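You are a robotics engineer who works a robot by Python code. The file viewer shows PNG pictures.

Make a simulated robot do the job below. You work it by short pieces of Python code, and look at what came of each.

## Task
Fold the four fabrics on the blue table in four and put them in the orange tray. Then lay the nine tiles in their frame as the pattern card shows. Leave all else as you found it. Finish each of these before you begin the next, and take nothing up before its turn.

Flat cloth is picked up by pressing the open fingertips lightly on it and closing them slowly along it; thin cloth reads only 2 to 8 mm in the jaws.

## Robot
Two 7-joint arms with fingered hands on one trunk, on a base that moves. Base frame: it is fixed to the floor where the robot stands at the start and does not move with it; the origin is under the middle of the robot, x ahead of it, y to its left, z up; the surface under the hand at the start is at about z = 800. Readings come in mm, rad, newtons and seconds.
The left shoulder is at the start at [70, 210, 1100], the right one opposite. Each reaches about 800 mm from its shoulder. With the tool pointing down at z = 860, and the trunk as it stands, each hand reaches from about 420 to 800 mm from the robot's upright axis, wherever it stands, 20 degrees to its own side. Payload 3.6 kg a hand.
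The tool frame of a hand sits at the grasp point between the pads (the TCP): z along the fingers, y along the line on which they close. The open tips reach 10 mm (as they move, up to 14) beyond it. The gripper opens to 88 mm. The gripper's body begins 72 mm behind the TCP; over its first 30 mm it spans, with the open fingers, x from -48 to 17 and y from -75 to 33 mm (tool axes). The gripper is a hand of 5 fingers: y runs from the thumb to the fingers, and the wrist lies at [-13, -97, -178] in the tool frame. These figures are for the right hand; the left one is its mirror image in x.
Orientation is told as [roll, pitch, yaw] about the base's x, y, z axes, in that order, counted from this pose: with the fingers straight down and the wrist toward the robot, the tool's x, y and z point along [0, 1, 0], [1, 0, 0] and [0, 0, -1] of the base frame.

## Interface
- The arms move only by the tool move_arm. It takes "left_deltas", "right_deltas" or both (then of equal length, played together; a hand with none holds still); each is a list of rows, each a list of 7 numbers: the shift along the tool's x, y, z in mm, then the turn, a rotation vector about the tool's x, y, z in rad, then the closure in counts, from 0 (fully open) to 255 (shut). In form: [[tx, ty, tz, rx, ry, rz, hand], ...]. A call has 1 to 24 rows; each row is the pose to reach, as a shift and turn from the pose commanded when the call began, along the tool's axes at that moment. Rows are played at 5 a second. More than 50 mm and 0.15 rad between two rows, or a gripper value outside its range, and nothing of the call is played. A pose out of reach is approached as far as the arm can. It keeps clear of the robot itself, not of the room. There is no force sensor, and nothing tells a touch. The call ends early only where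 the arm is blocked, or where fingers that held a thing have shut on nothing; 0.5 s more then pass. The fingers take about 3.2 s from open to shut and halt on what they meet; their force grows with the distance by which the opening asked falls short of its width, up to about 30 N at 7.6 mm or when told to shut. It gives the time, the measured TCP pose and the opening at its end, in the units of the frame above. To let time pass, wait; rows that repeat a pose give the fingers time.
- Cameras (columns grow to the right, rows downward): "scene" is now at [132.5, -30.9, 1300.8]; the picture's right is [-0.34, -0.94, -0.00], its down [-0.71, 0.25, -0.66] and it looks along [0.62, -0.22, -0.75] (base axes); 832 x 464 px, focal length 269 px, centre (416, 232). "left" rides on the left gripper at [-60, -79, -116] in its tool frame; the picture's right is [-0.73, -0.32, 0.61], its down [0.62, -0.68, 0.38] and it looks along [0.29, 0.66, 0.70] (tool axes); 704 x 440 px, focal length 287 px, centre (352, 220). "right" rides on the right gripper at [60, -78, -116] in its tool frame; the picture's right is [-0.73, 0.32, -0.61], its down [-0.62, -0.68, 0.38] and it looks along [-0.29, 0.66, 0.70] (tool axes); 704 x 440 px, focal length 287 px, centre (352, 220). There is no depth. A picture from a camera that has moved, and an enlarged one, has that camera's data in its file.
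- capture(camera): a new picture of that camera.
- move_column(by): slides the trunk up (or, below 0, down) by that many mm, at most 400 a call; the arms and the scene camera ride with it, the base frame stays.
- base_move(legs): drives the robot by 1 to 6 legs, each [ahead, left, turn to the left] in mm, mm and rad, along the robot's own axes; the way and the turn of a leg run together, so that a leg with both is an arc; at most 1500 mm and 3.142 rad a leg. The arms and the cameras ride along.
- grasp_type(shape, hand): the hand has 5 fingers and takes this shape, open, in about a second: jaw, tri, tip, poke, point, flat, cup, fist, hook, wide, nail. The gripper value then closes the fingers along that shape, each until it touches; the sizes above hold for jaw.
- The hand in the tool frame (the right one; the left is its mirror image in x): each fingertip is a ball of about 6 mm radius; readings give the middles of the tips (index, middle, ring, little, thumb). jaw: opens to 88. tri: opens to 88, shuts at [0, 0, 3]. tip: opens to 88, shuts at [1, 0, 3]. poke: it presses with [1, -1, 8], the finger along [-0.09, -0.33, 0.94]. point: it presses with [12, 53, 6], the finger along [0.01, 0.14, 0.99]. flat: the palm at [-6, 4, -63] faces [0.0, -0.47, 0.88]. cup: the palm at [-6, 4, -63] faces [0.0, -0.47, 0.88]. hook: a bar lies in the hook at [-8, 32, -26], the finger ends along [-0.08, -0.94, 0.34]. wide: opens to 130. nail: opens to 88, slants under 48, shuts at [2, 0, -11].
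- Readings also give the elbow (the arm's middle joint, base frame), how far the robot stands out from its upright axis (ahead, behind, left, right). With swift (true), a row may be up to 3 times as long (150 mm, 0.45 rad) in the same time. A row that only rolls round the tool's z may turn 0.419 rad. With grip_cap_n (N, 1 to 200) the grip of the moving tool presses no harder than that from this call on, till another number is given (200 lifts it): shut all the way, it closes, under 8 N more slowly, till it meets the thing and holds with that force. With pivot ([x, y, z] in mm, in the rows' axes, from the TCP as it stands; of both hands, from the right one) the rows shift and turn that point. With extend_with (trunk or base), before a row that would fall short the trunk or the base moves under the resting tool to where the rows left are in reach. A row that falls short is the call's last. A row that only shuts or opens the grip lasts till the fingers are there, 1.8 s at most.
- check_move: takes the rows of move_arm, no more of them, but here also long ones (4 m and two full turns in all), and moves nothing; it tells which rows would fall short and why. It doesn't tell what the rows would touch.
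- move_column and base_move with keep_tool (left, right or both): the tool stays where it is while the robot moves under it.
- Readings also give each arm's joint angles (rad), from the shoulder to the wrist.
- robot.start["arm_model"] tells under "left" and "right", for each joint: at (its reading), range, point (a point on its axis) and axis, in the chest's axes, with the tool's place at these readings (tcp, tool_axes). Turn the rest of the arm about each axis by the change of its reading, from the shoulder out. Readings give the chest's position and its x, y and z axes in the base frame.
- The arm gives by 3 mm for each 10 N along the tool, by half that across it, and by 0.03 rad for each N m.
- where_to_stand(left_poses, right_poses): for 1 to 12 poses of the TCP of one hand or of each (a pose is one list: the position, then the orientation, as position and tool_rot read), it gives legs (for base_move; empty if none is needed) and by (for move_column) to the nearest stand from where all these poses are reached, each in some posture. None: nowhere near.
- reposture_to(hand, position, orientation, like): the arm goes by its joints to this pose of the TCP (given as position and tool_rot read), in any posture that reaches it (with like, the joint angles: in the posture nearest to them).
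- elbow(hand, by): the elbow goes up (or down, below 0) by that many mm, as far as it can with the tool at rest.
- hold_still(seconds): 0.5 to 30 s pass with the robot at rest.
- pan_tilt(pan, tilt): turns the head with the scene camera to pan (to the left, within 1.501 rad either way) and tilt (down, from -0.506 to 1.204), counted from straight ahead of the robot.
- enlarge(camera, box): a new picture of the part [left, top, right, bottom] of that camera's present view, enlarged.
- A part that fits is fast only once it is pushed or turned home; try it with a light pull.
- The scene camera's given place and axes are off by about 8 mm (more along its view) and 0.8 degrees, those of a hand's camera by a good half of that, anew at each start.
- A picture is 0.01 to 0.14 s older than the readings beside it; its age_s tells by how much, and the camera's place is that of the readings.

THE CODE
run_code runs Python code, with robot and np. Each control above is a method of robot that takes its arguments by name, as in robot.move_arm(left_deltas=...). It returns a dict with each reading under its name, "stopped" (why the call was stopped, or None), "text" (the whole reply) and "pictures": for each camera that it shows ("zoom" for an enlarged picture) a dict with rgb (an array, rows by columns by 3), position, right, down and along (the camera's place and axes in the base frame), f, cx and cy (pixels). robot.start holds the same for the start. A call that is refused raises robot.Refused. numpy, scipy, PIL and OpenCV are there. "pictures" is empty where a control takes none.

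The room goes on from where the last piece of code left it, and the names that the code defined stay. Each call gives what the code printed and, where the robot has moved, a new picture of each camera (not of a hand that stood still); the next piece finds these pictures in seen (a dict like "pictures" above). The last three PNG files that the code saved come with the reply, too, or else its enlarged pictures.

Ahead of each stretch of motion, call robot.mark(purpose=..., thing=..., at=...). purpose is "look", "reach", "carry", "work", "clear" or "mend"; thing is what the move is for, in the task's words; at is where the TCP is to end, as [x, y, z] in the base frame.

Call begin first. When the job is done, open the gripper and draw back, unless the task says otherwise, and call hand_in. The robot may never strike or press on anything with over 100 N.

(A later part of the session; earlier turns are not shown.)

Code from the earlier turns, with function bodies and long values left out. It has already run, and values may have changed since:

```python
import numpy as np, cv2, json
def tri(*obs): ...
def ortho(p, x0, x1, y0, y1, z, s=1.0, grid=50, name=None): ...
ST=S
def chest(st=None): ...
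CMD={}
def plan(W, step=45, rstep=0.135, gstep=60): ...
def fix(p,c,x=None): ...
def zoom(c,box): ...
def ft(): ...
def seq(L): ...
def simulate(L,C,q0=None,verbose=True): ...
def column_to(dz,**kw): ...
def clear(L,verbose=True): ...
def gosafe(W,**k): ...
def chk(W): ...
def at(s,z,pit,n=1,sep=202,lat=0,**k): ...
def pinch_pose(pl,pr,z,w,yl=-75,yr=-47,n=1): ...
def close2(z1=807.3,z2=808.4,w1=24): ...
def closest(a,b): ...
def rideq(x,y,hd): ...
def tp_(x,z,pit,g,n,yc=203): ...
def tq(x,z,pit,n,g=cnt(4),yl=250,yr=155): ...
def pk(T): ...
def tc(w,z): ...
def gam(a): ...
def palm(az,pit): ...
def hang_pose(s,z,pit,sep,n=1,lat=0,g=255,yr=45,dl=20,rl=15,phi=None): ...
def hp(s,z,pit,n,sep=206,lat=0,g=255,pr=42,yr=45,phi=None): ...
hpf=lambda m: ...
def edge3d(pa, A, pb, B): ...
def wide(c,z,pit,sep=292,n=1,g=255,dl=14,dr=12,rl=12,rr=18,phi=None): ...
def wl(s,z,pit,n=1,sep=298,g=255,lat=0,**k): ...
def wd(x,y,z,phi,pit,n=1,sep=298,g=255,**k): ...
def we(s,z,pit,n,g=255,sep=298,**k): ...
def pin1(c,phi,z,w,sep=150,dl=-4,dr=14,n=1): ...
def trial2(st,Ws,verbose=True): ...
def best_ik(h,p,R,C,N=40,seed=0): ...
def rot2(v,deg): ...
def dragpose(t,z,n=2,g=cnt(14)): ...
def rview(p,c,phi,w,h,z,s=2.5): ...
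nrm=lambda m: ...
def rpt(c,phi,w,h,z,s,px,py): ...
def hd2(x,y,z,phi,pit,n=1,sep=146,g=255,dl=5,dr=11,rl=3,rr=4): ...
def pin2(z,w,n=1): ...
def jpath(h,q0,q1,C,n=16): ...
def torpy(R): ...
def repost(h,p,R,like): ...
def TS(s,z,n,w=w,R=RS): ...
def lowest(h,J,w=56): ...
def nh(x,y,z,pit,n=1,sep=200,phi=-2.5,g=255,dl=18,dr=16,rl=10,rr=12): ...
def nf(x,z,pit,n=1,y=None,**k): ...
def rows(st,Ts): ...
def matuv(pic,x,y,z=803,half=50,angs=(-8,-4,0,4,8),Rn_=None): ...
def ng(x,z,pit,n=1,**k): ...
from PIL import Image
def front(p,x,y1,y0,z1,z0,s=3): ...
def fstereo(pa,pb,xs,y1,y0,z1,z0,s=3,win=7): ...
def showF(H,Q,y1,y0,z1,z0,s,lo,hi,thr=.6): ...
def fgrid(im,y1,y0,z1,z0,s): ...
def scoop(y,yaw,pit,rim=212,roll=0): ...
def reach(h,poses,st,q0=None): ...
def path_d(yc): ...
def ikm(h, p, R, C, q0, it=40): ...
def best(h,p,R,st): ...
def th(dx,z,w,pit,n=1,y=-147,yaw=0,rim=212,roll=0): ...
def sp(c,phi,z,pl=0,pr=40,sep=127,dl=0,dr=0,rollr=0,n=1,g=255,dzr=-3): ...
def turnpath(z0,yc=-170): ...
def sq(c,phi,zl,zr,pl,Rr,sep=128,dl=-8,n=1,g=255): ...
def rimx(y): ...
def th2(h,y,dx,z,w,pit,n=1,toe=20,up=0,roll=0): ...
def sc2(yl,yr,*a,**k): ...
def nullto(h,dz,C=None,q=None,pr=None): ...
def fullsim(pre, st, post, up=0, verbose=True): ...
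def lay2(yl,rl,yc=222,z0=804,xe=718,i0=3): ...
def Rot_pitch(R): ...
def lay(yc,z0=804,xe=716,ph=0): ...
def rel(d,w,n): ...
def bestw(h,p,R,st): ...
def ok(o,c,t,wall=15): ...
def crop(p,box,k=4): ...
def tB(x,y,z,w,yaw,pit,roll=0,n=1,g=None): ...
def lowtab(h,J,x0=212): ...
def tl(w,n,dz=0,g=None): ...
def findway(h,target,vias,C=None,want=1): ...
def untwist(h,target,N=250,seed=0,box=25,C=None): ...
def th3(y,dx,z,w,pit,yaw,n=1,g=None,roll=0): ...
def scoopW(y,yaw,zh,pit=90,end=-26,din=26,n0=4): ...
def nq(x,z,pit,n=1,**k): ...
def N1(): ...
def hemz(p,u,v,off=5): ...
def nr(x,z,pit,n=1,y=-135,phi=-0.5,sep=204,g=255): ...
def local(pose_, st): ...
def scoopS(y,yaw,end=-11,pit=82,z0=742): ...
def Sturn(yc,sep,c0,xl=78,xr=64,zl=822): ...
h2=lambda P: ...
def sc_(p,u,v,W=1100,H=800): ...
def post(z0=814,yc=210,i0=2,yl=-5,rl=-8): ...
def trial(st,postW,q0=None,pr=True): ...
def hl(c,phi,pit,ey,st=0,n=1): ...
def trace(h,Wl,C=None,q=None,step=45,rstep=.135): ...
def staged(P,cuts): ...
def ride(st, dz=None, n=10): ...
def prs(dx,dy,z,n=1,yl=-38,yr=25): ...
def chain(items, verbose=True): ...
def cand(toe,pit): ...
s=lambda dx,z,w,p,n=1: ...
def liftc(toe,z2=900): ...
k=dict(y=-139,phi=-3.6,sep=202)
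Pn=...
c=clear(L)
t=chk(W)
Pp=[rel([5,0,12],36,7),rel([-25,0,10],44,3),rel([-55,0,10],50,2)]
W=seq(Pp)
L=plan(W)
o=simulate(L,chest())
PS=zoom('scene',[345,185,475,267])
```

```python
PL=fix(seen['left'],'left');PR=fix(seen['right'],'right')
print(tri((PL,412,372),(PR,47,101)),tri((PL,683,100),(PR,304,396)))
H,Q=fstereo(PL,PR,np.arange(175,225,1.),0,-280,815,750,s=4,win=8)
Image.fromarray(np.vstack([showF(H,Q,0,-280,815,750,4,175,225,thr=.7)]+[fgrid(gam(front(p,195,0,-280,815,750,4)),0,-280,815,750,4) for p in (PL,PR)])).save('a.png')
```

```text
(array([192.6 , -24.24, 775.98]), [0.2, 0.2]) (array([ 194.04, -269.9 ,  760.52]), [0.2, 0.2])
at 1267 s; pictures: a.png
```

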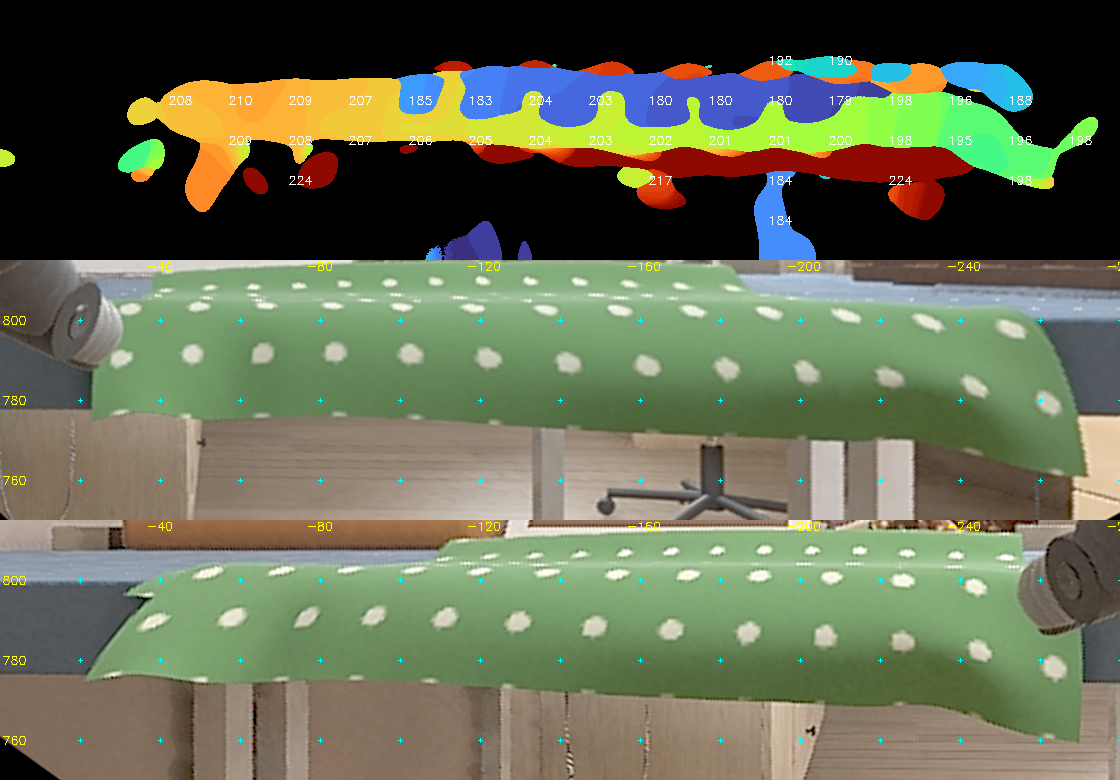

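```python
def s2(l,r,w,p,n=2): return {'left':th2('left',-46,l[0],l[1],w,p,n,toe=18),'right':th2('right',-247,r[0],r[1],w,p,n,toe=18)}
S=[s2((-58,775),(-58,770),62,72,1),s2((-40,754),(-40,748),70,78),s2((-6,754),(0,748),72,78),s2((-8,767),(-3,762),62,78),s2((-14,778),(-12,770),52,77),s2((-22,787),(-23,778),42,76),s2((-27,797),(-32,792),30,74),s2((-27,803),(-33,802),16,72,3),s2((-27,807),(-33,807),0,70,4)]
W=seq(S);L=plan(W);o=simulate(L,chest());c=clear(L);t=chk(W);print(t)
robot.mark(purpose='mend',thing='green fabric: level the hems of the first fold',at=[185,-146,812])
if ok(o,c,t): gosafe(W)
PS=zoom('scene',[345,195,475,277]);Image.fromarray(gam(PS['rgb'])).resize((1248,786),Image.LANCZOS).save('a.png')
```

```text
left err 58.9 margin 0.03 wall 330 q [ 0.13  0.03 -0.3   0.46 -0.    1.29  0.07] elbow end [-122.   68. 1043.]
right err 69.2 margin 0.03 wall 741 q [ 0.12 -0.02 -0.3   0.46 -0.    1.29  0.02] elbow end [-145. -339. 1044.]
{'left': {'card': 376, 'tray': 401, 'wall': 403}, 'right': {'card': 382, 'tray': 507, 'wall': 699}, 'hands': 124}
left hand would fall short: row 4, 5, 6, 7, 8, 9, 10, 11, 12, 13, 14, 15 (row 4: joint 6 at its end (1 is at the shoulder); short by 10.0 mm and 0.052 / right hand would fall short: row 4, 5, 6, 7, 8, 9, 10, 11, 12, 13, 14, 15, 16 (row 4: joint 6 at its end (1 is at the shoulder); short by 13.0 mm and
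at 1267 s; pictures: scene, a.png
```

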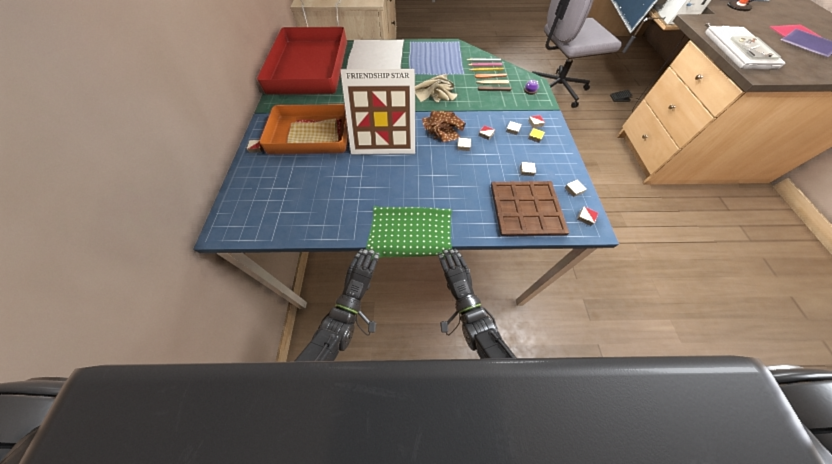

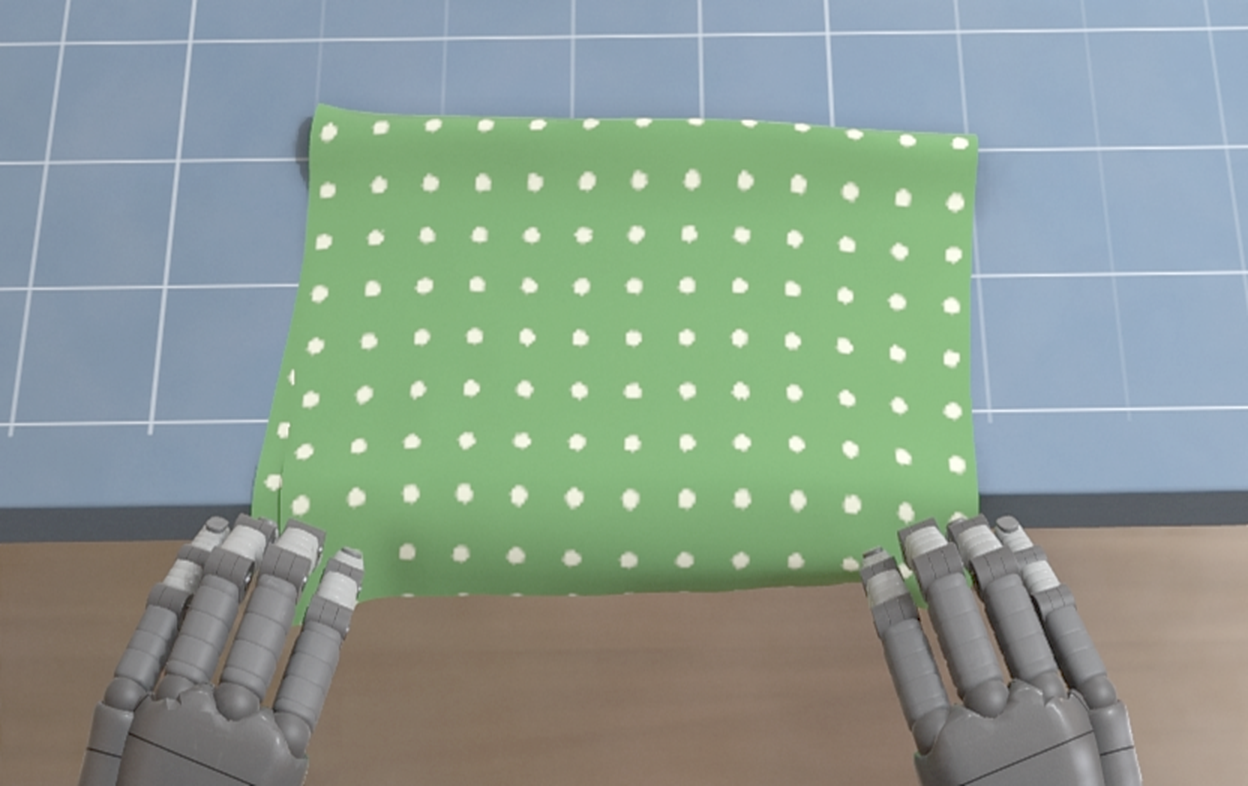

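```python
k=dict(y=-142.5,phi=-2.0,sep=201);YC=-142;SEP=201
Up=[nr(196,832,62,2,**k),nr(235,880,50,**k),nq(300,938,38),nq(372,966,32)]
Dn=[nq(342,934,42,n=2),nq(304,897,50),nq(274,876,54,n=2),nr(250,852,57,2,**k),nr(236,833,60,2,**k),nr(231,824,62,2,**k)]
bx,by,h_=ST['robot x, y, heading']
for dz in (190,170,150):
    print(dz);chain([('stand',(bx,by,np.degrees(h_),dz))]+S[1:]+Up+Dn)
```

```text
190
left err 2 mg 0.03 min|q6| 0.00 q5 range -0.0 0.3 crossings 2 end [-0.1  0.1 -0.3  1.3 -0.   0.5 -0.1] wall 281 hands 124
right err 12 mg 0.03 min|q6| 0.00 q5 range -0.1 0.3 crossings 2 end [-0.1  0.1 -0.3  1.3 -0.1  0.5 -0. ] wall 774 hands 124
170
left err 0 mg 0.18 min|q6| 0.03 q5 range 0.1 0.4 crossings 2 end [-0.1  0.2 -0.4  1.4  0.2  0.5 -0.2] wall 305 hands 124
right err 0 mg 0.12 min|q6| 0.03 q5 range -0.0 0.3 crossings 2 end [-0.1  0.1 -0.3  1.4  0.   0.5 -0.1] wall 783 hands 124
150
left err 0 mg 0.29 min|q6| 0.01 q5 range 0.1 0.4 crossings 2 end [-0.2  0.2 -0.3  1.5  0.2  0.4 -0.3] wall 305 hands 124
right err 0 mg 0.26 min|q6| 0.02 q5 range -0.0 0.3 crossings 2 end [-0.2  0.1 -0.3  1.5  0.   0.4 -0.1] wall 793 hands 124
at 1267 s; pictures: none, as the robot has not moved
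```

```python
robot.mark(purpose='mend',thing='green fabric: level the hems of the first fold',at=[185,-146,812])
column_to(168)
W=seq(S[1:]);L=plan(W);o=simulate(L,chest());c=clear(L);t=chk(W);print(t)
if ok(o,c,t): gosafe(W)
PS=zoom('scene',[340,185,480,273]);Image.fromarray(gam(PS['rgb'])).resize((1248,786),Image.LANCZOS).save('a.png')
```

```text
chest [-267.7, -137.5, 1268.1] None
left err 0.0 margin 0.19 wall 319 q [-0.15  0.2  -0.4   1.21  0.18  0.87 -0.03] elbow end [-205.  122.  964.]
right err 0.0 margin 0.13 wall 742 q [-0.18  0.1  -0.32  1.21  0.05  0.86  0.  ] elbow end [-238. -370.  963.]
{'left': {'card': 376, 'tray': 401, 'wall': 401}, 'right': {'card': 382, 'tray': 507, 'wall': 699}, 'hands': 124}
every row is in reach
["left joints allow a turn about the tool's z of: [1.92, -1.047]", "right joints allow a turn about the tool's z of: [0.698, -1.92]"]
 left p=[192.3 -46.  813.9] err=[ 0.89 -0.27  0.24] rerr=[-0.02  0.12 -0.13] w=0.0 elb=[-206.0, 120.0, 965.0] q=[-0.15  0.2  -0.39  1.22  0.18  0.87 -0.03]
 right p=[ 176.  -247.6  813.7] err=[ 0.37 -0.4   0.04] rerr=[-0.02 -0.13 -0.14] w=5.5 elb=[-240.0, -370.0, 962.0] q=[-0.19  0.1  -0.32  1.22  0.04  0.85 -0.  ]
 t 1273.1 chest [-267.2, -137.6, 1268.1] stands [470.0, 270.0, 330.0, 290.0] stopped: None
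at 1273 s; pictures: scene, right, left, a.png
```

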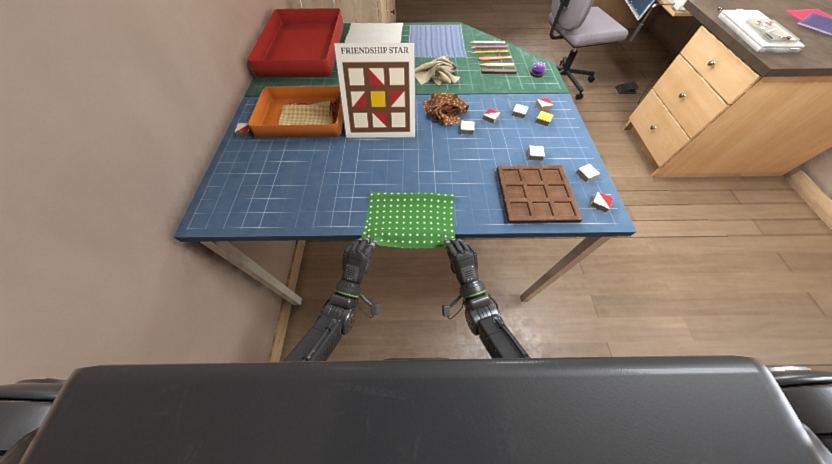

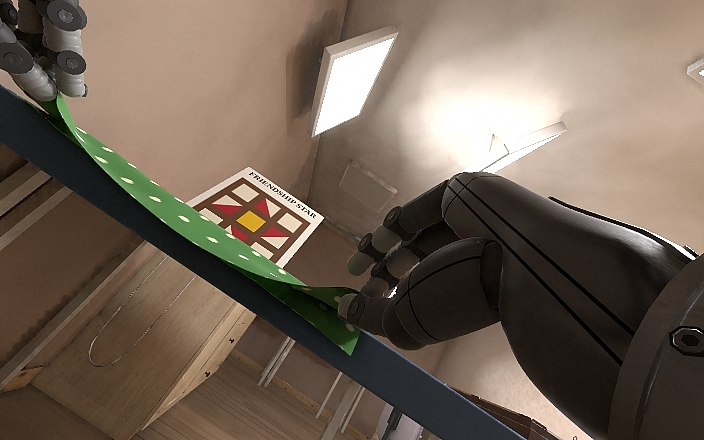

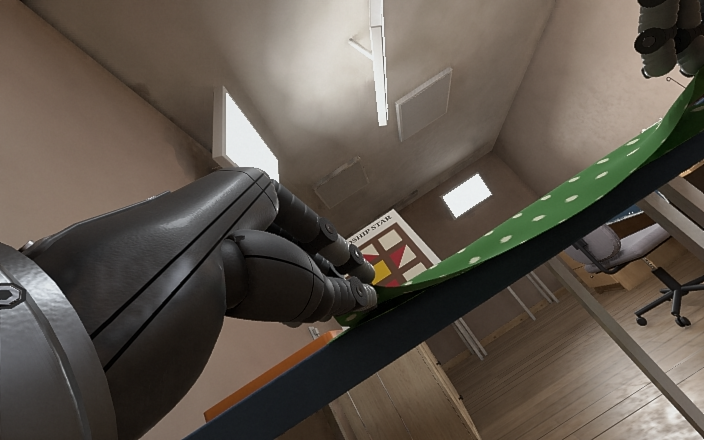

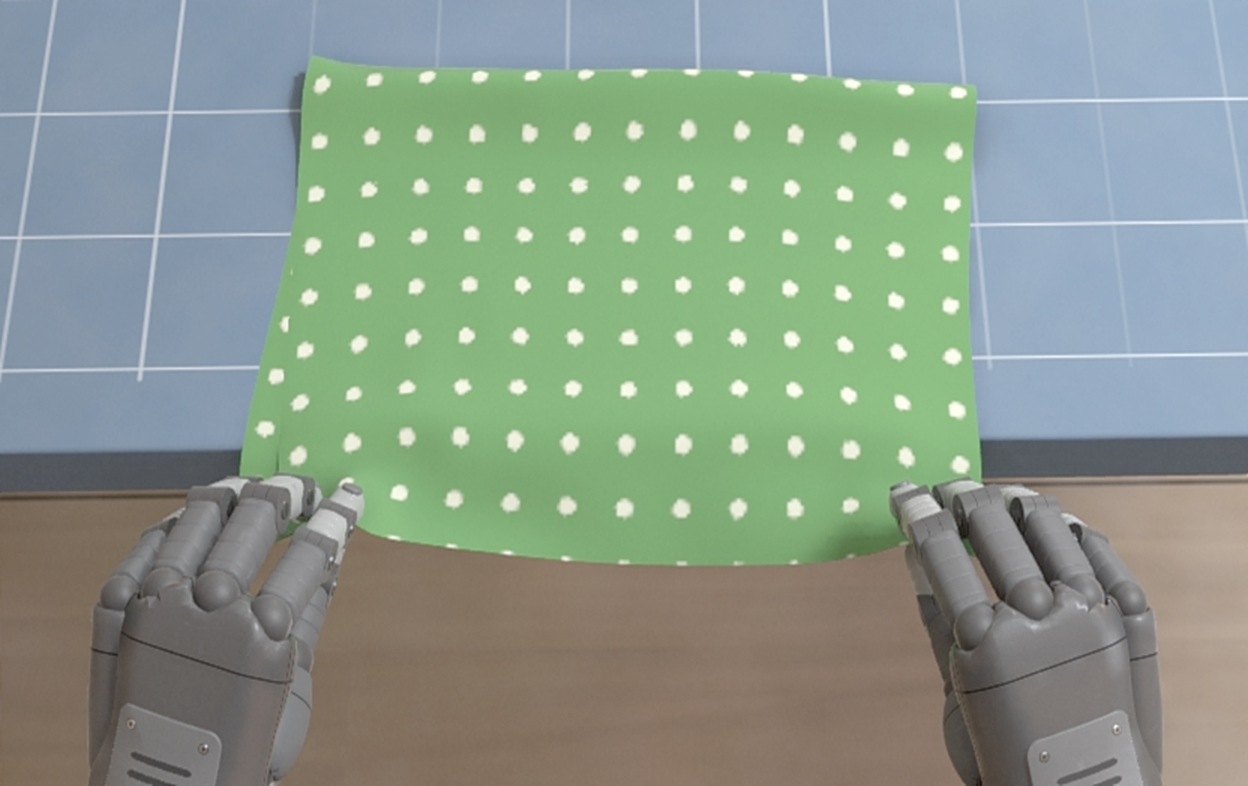

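```python
Pp=[{h:(CMD[h][0],CMD[h][1],255,3) for h in CMD}]+Up
W=seq(Pp);L=plan(W);o=simulate(L,chest());c=clear(L);t=chk(W);print(t)
if ok(o,c,t): gosafe(W)
PS=zoom('scene',[340,140,480,260]);Image.fromarray(gam(PS['rgb'])).resize((1120,960),Image.LANCZOS).save('a.png')
ortho(PS,160,420,-300,20,801,s=3,grid=20,name='o1.png');
```

```text
left err 0.0 margin 0.55 wall 309 q [ 0.39  0.21 -0.28  1.6   0.38 -0.74 -0.09] elbow end [-45. 118. 999.]
right err 0.0 margin 0.50 wall 744 q [ 0.42  0.18 -0.37  1.57  0.29 -0.72  0.07] elbow end [ -64. -402. 1002.]
{'left': {'card': 271, 'tray': 277, 'wall': 406}, 'right': {'card': 286, 'tray': 419, 'wall': 703}, 'hands': 132}
every row is in reach
["left joints allow a turn about the tool's z of: [3.316, -0.524]", "right joints allow a turn about the tool's z of: [0.524, -3.316]"]
 left p=[379.5 -49.9 966.2] err=[ 0.59 -0.18  0.2 ] rerr=[-0.05 -0.19  0.11] w=0.0 elb=[-46.0, 122.0, 1000.0] q=[ 0.39  0.23 -0.29  1.61  0.39 -0.74 -0.07]
 right p=[ 369.  -250.6  966.7] err=[-0.09 -0.12  0.7 ] rerr=[ 0.14 -0.08  0.06] w=0.0 elb=[-62.0, -415.0, 1005.0] q=[ 0.43  0.23 -0.43  1.59  0.27 -0.72  0.16]
 t 1280.0 chest [-265.6, -137.9, 1268.2] stands [670.0, 270.0, 340.0, 340.0] stopped: None
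at 1280 s; pictures: scene, right, left, a.png, o1.png
```

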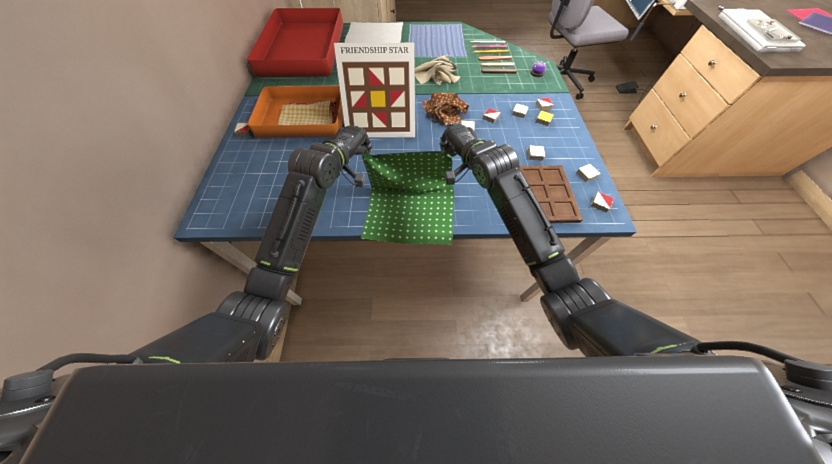

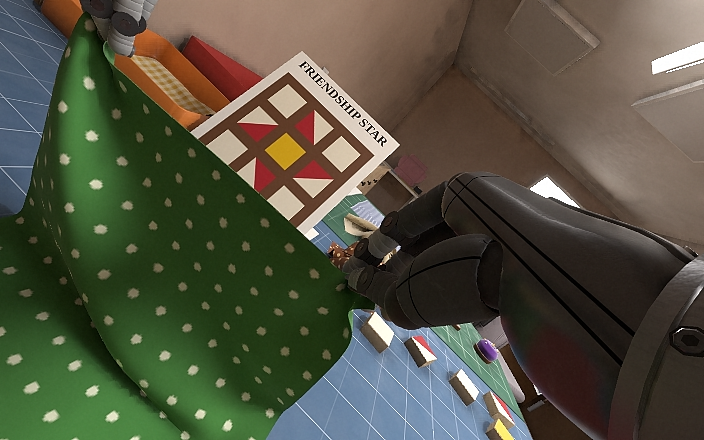

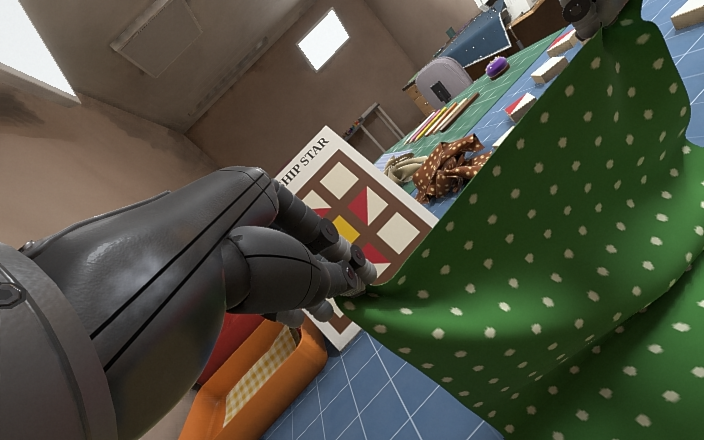

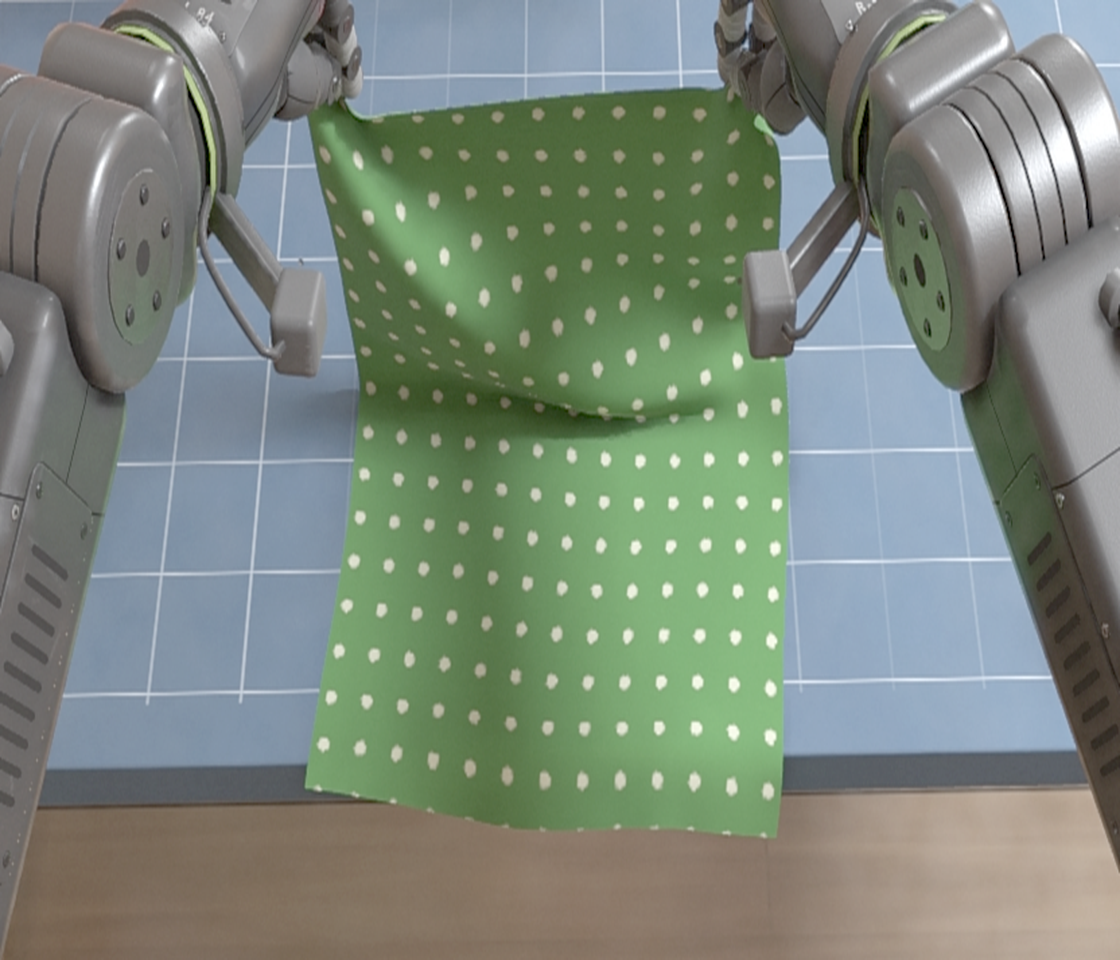

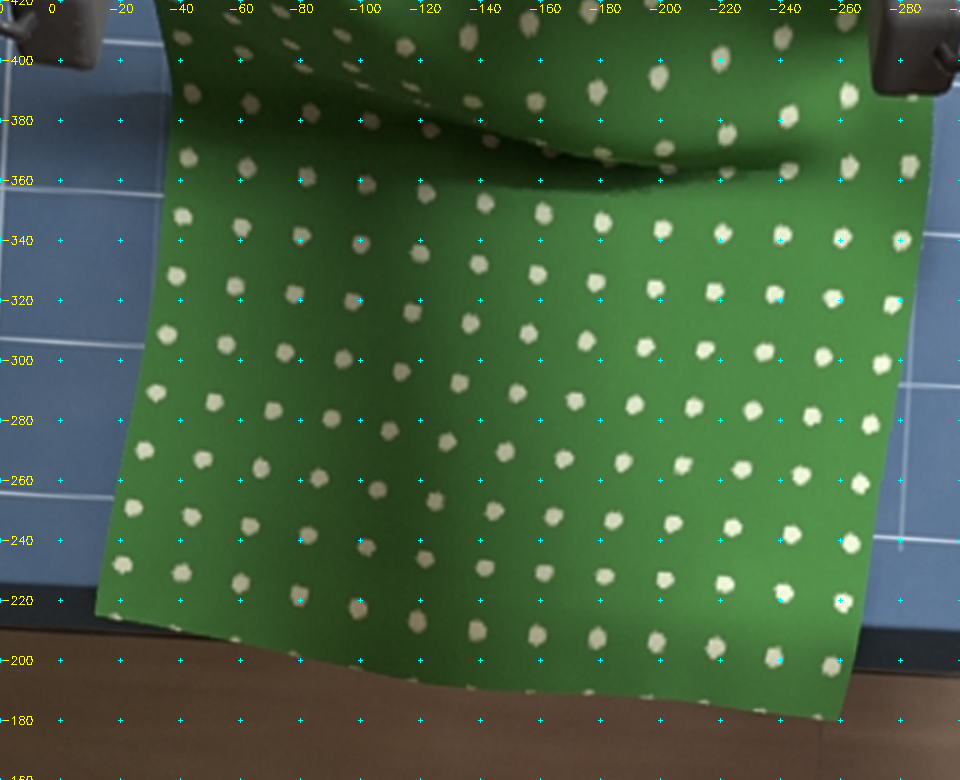

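```python
ft()
a=zoom('left',[300,240,440,350])['rgb'];b=zoom('right',[40,0,180,110])['rgb'];c_=zoom('right',[280,240,420,350])['rgb'];d=zoom('left',[540,0,680,110])['rgb']
Image.fromarray(gam(np.vstack([np.hstack([a,b]),np.hstack([c_,d])]))).save('a.png')
PS=zoom('scene',[345,135,465,185]);Image.fromarray(gam(PS['rgb'])).resize((1440,600),Image.LANCZOS).save('b.png')
```

```text
left [[-7.3, 3.8, 4.2], [10.3, 2.3, 4.9], [23.7, -1.5, -0.2], [34.9, -0.7, -10.1], [0.8, 3.3, 1.2]] z [964.4 963.3 965.9 975.  966.8]
right [[5.8, 7.2, 4.0], [-9.1, -3.6, 1.8], [-23.1, -1.7, -0.3], [-35.4, 0.7, -9.6], [2.5, 1.8, -1.0]] z [967.1 963.  965.3 974.2 968.6]
at 1284 s; pictures: a.png, b.png
```

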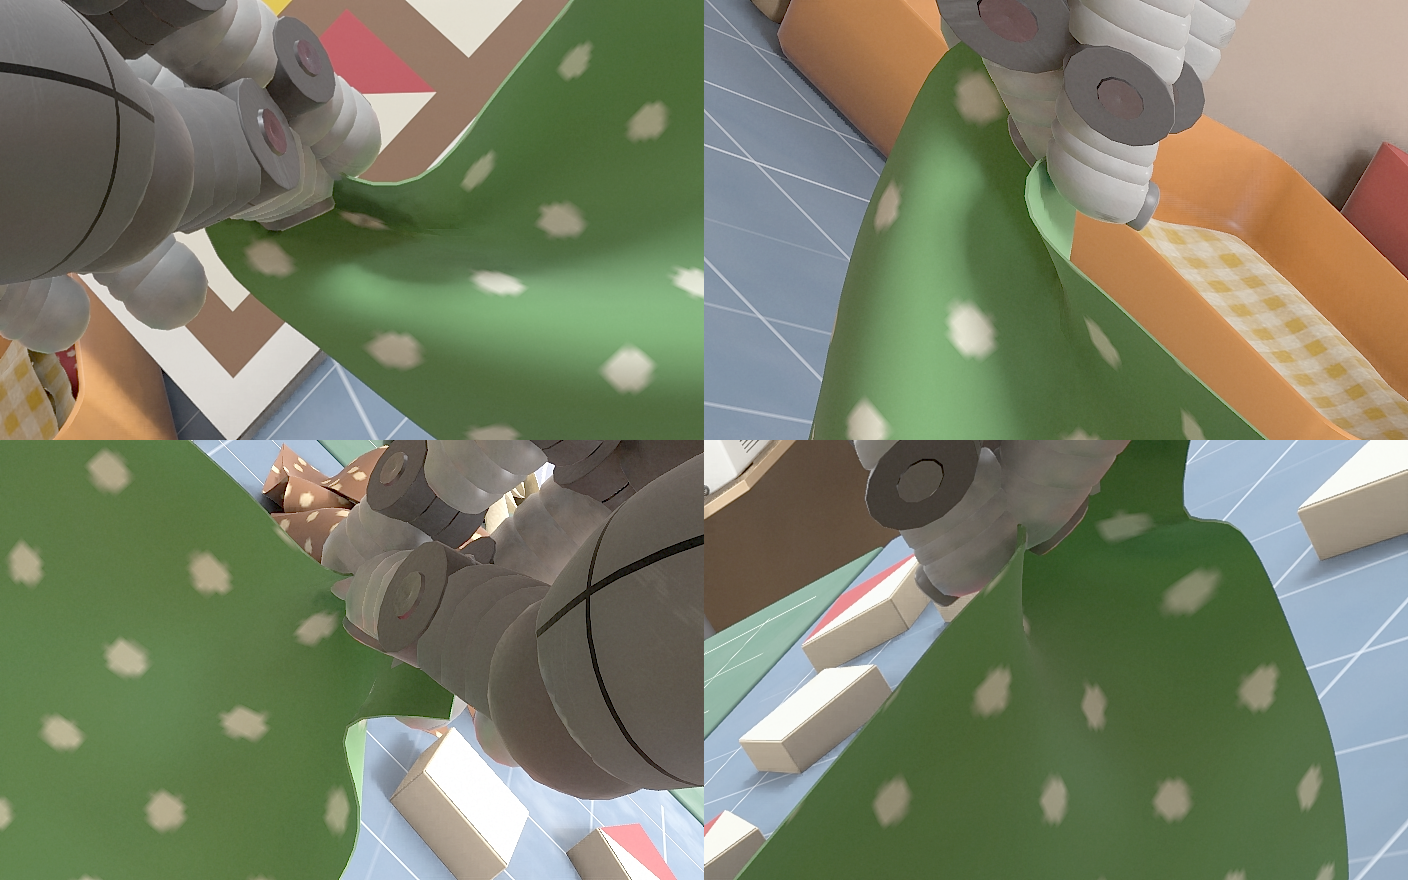

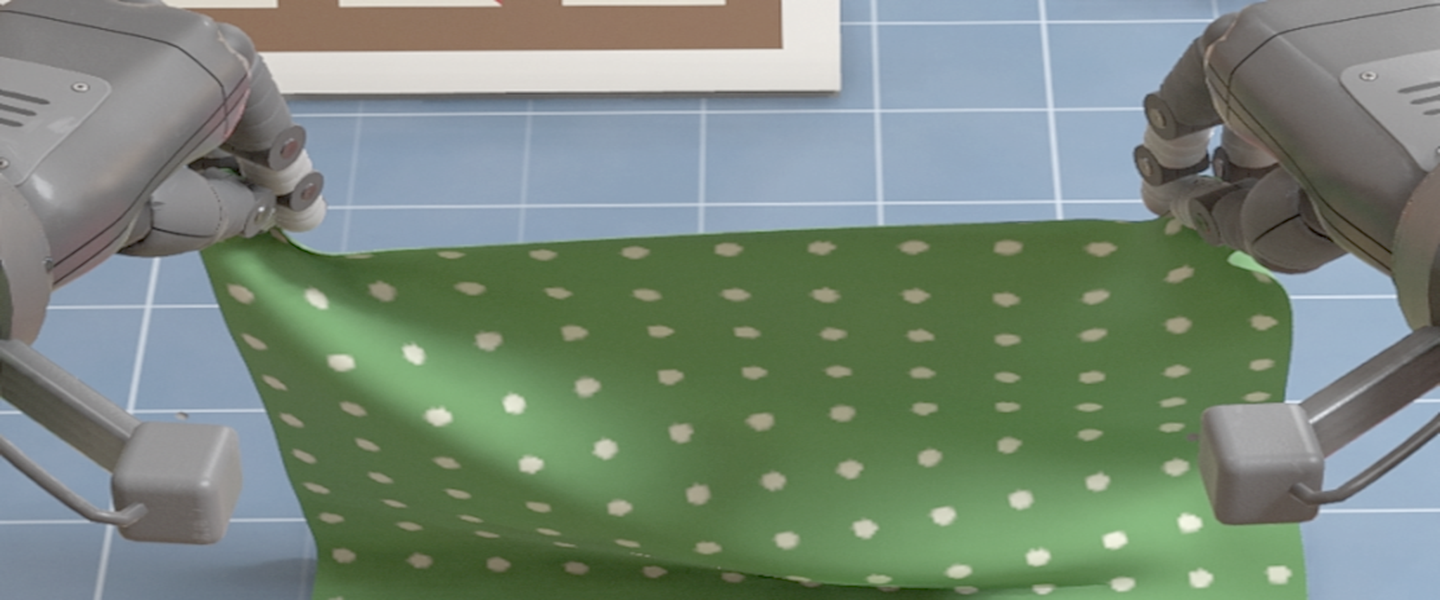

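```python
def ng(x,z,pit,n=1,phi=-7,sep=203): return nh(x,-137-0.115*(x-222),z,pit,n,sep=sep,phi=phi)
Dn=[ng(342,936,42,2),ng(304,899,50),ng(274,876,54,2),ng(250,852,57,2),ng(235,833,60,2),ng(230,825,62,2)]
W=seq(Dn);L=plan(W);o=simulate(L,chest());c=clear(L);t=chk(W);print(t,[lowtab(h,L[h],215) for h in L])
if ok(o,c,t): gosafe(W)
PS=zoom('scene',[340,175,480,263]);Image.fromarray(gam(PS['rgb'])).resize((1248,786),Image.LANCZOS).save('a.png')
ortho(PS,160,420,-300,20,803,s=3,grid=20,name='o1.png');
```

```text
left err 0.0 margin 0.66 wall 268 q [-0.04  0.38 -0.53  1.38  0.41  0.5  -0.27] elbow end [-169.  169.  976.]
right err 0.0 margin 0.34 wall 724 q [-0.2  -0.06 -0.16  1.41 -0.28  0.46  0.03] elbow end [-239. -325.  963.]
{'left': {'card': 274, 'tray': 282, 'wall': 386}, 'right': {'card': 297, 'tray': 428, 'wall': 687}, 'hands': 137}
every row is in reach [809, 810]
["left joints allow a turn about the tool's z of: [2.269, -1.047]", "right joints allow a turn about the tool's z of: [0.175, -4.014]"]
 left p=[242.7 -37.5 824.8] err=[ 0.33 -0.32 -0.2 ] rerr=[ 0.08  0.07 -0.25] w=0.0 elb=[-171.0, 166.0, 977.0] q=[-0.04  0.37 -0.52  1.38  0.4   0.5  -0.26]
 right p=[ 217.5 -237.8  825.1] err=[-0.13  0.86  0.1 ] rerr=[-0.08  0.15 -0.19] w=0.0 elb=[-239.0, -336.0, 962.0] q=[-0.19 -0.03 -0.21  1.41 -0.17  0.46 -0.05]
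 t 1291.2 chest [-266.9, -137.2, 1268.6] stands [520.0, 270.0, 380.0, 270.0] stopped: None
at 1291 s; pictures: scene, right, left, a.png, o1.png
```

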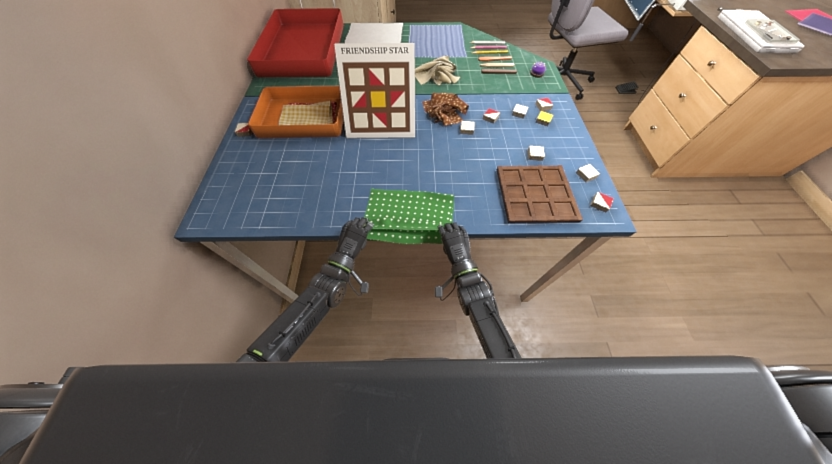

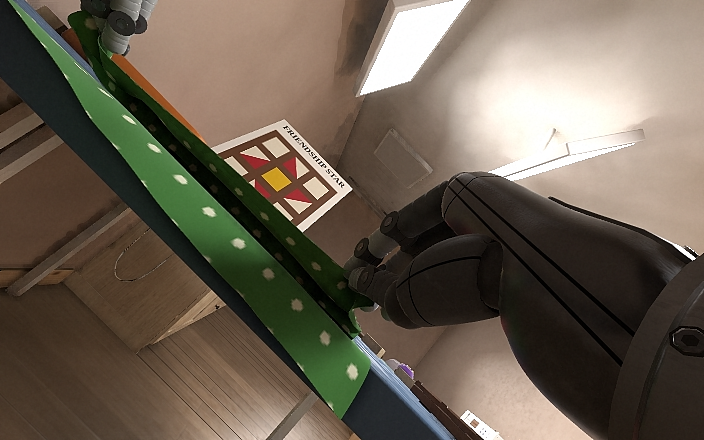

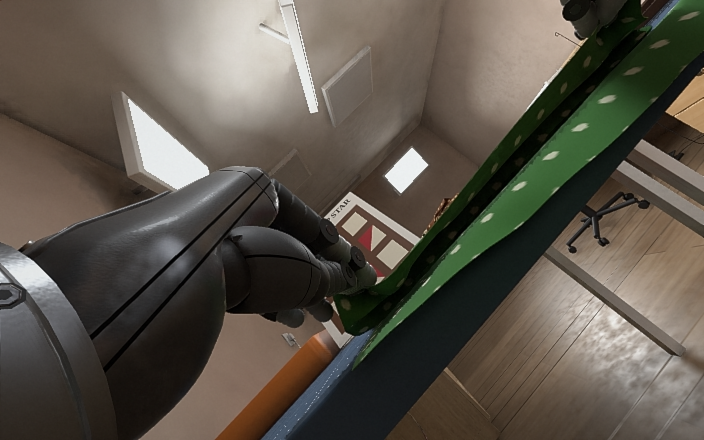

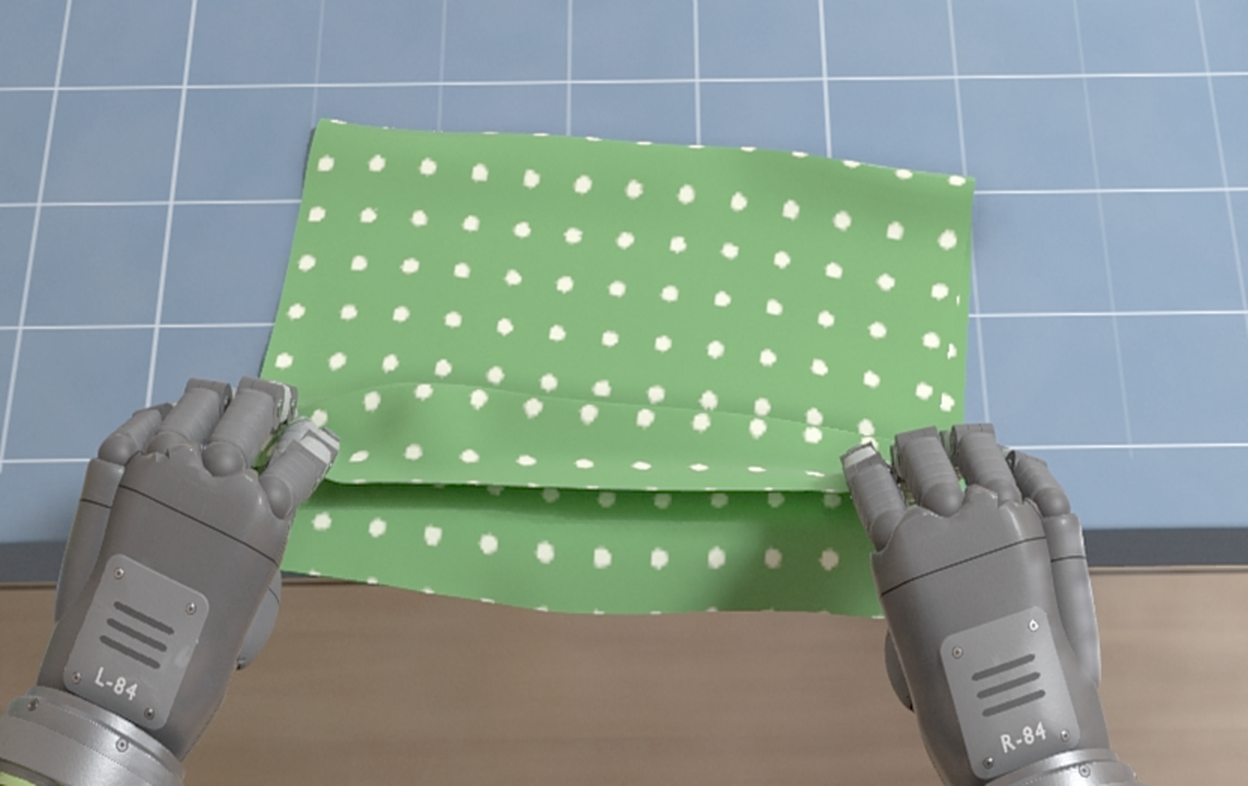

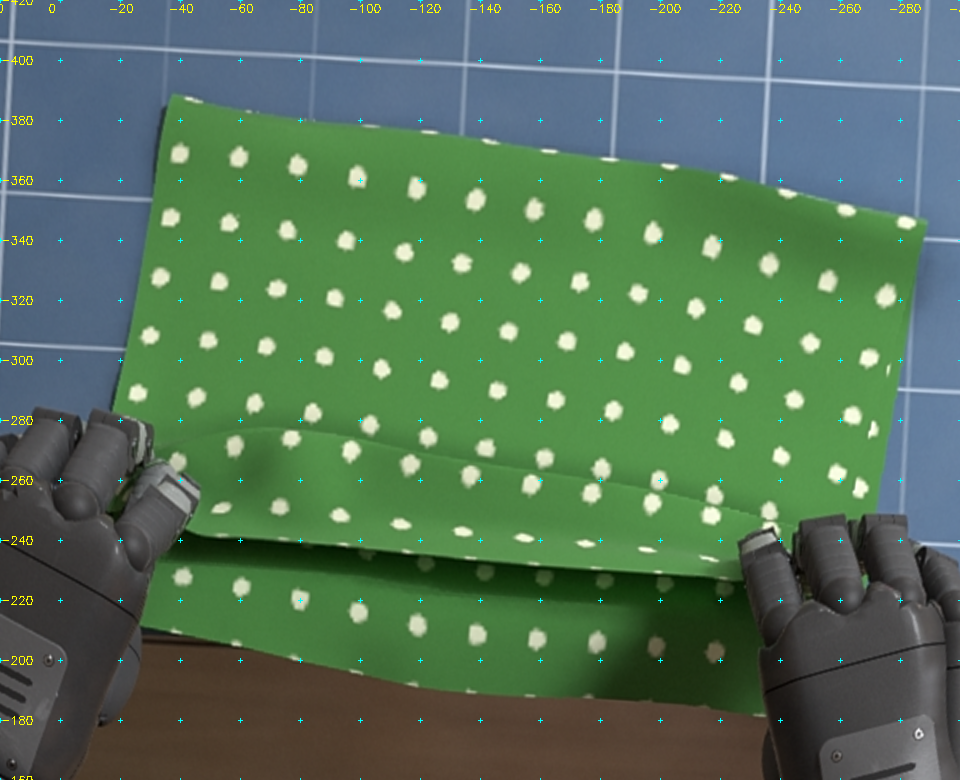

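```python
a={'left':(CMD['left'][0]+[-18,-1,-2],CMD['left'][1],255,4),'right':(CMD['right'][0]+[-11,-2,-2],CMD['right'][1],255,4)}
gosafe(seq([a]))
Pp=[rel([5,0,13],36,7),rel([-25,0,11],44,3),rel([-55,0,11],50,2)]
W=seq(Pp);L=plan(W);print([lowtab(h,L[h],222) for h in L])
robot.mark(purpose='clear',thing='green fabric',at=[160,-139,834])
gosafe(W)
PS=zoom('scene',[340,175,480,263]);Image.fromarray(gam(PS['rgb'])).resize((1248,786),Image.LANCZOS).save('a.png')
ortho(PS,160,420,-300,20,803,s=3,grid=20,name='o1.png');
```

```text
["left joints allow a turn about the tool's z of: [2.269, -1.047]", "right joints allow a turn about the tool's z of: [0.175, -4.014]"]
 left p=[225.7 -38.6 822.8] err=[ 1.33 -0.42 -0.2 ] rerr=[ 0.08  0.07 -0.25] w=0.0 elb=[-185.0, 167.0, 977.0] q=[-0.09  0.37 -0.51  1.42  0.39  0.51 -0.27]
 right p=[ 206.6 -239.7  822.6] err=[-0.03  0.96 -0.4 ] rerr=[-0.06  0.05 -0.14] w=0.0 elb=[-248.0, -337.0, 963.0] q=[-0.22 -0.02 -0.2   1.42 -0.17  0.47 -0.05]
 t 1293.2 chest [-267.2, -137.2, 1268.6] stands [510.0, 270.0, 380.0, 270.0] stopped: None
[806, 825]
["left joints allow a turn about the tool's z of: [3.665, -1.047]", "right joints allow a turn about the tool's z of: [0.175, -3.84]"]
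 left p=[169.6 -37.8 834.5] err=[0.23 0.38 0.5 ] rerr=[ 0.06  0.03 -0.2 ] w=49.1 elb=[-234.0, 182.0, 986.0] q=[-0.27  0.41 -0.48  1.6   0.45  0.51 -0.38]
 right p=[ 151.3 -240.   834.5] err=[-0.33  0.66  0.5 ] rerr=[-0.08  0.04 -0.19] w=50.6 elb=[-303.0, -340.0, 975.0] q=[-0.4  -0.   -0.21  1.6  -0.17  0.47 -0.07]
 t 1296.2 chest [-267.7, -137.2, 1268.3] stands [460.0, 270.0, 400.0, 270.0] stopped: None
at 1296 s; pictures: scene, right, left, a.png, o1.png
```

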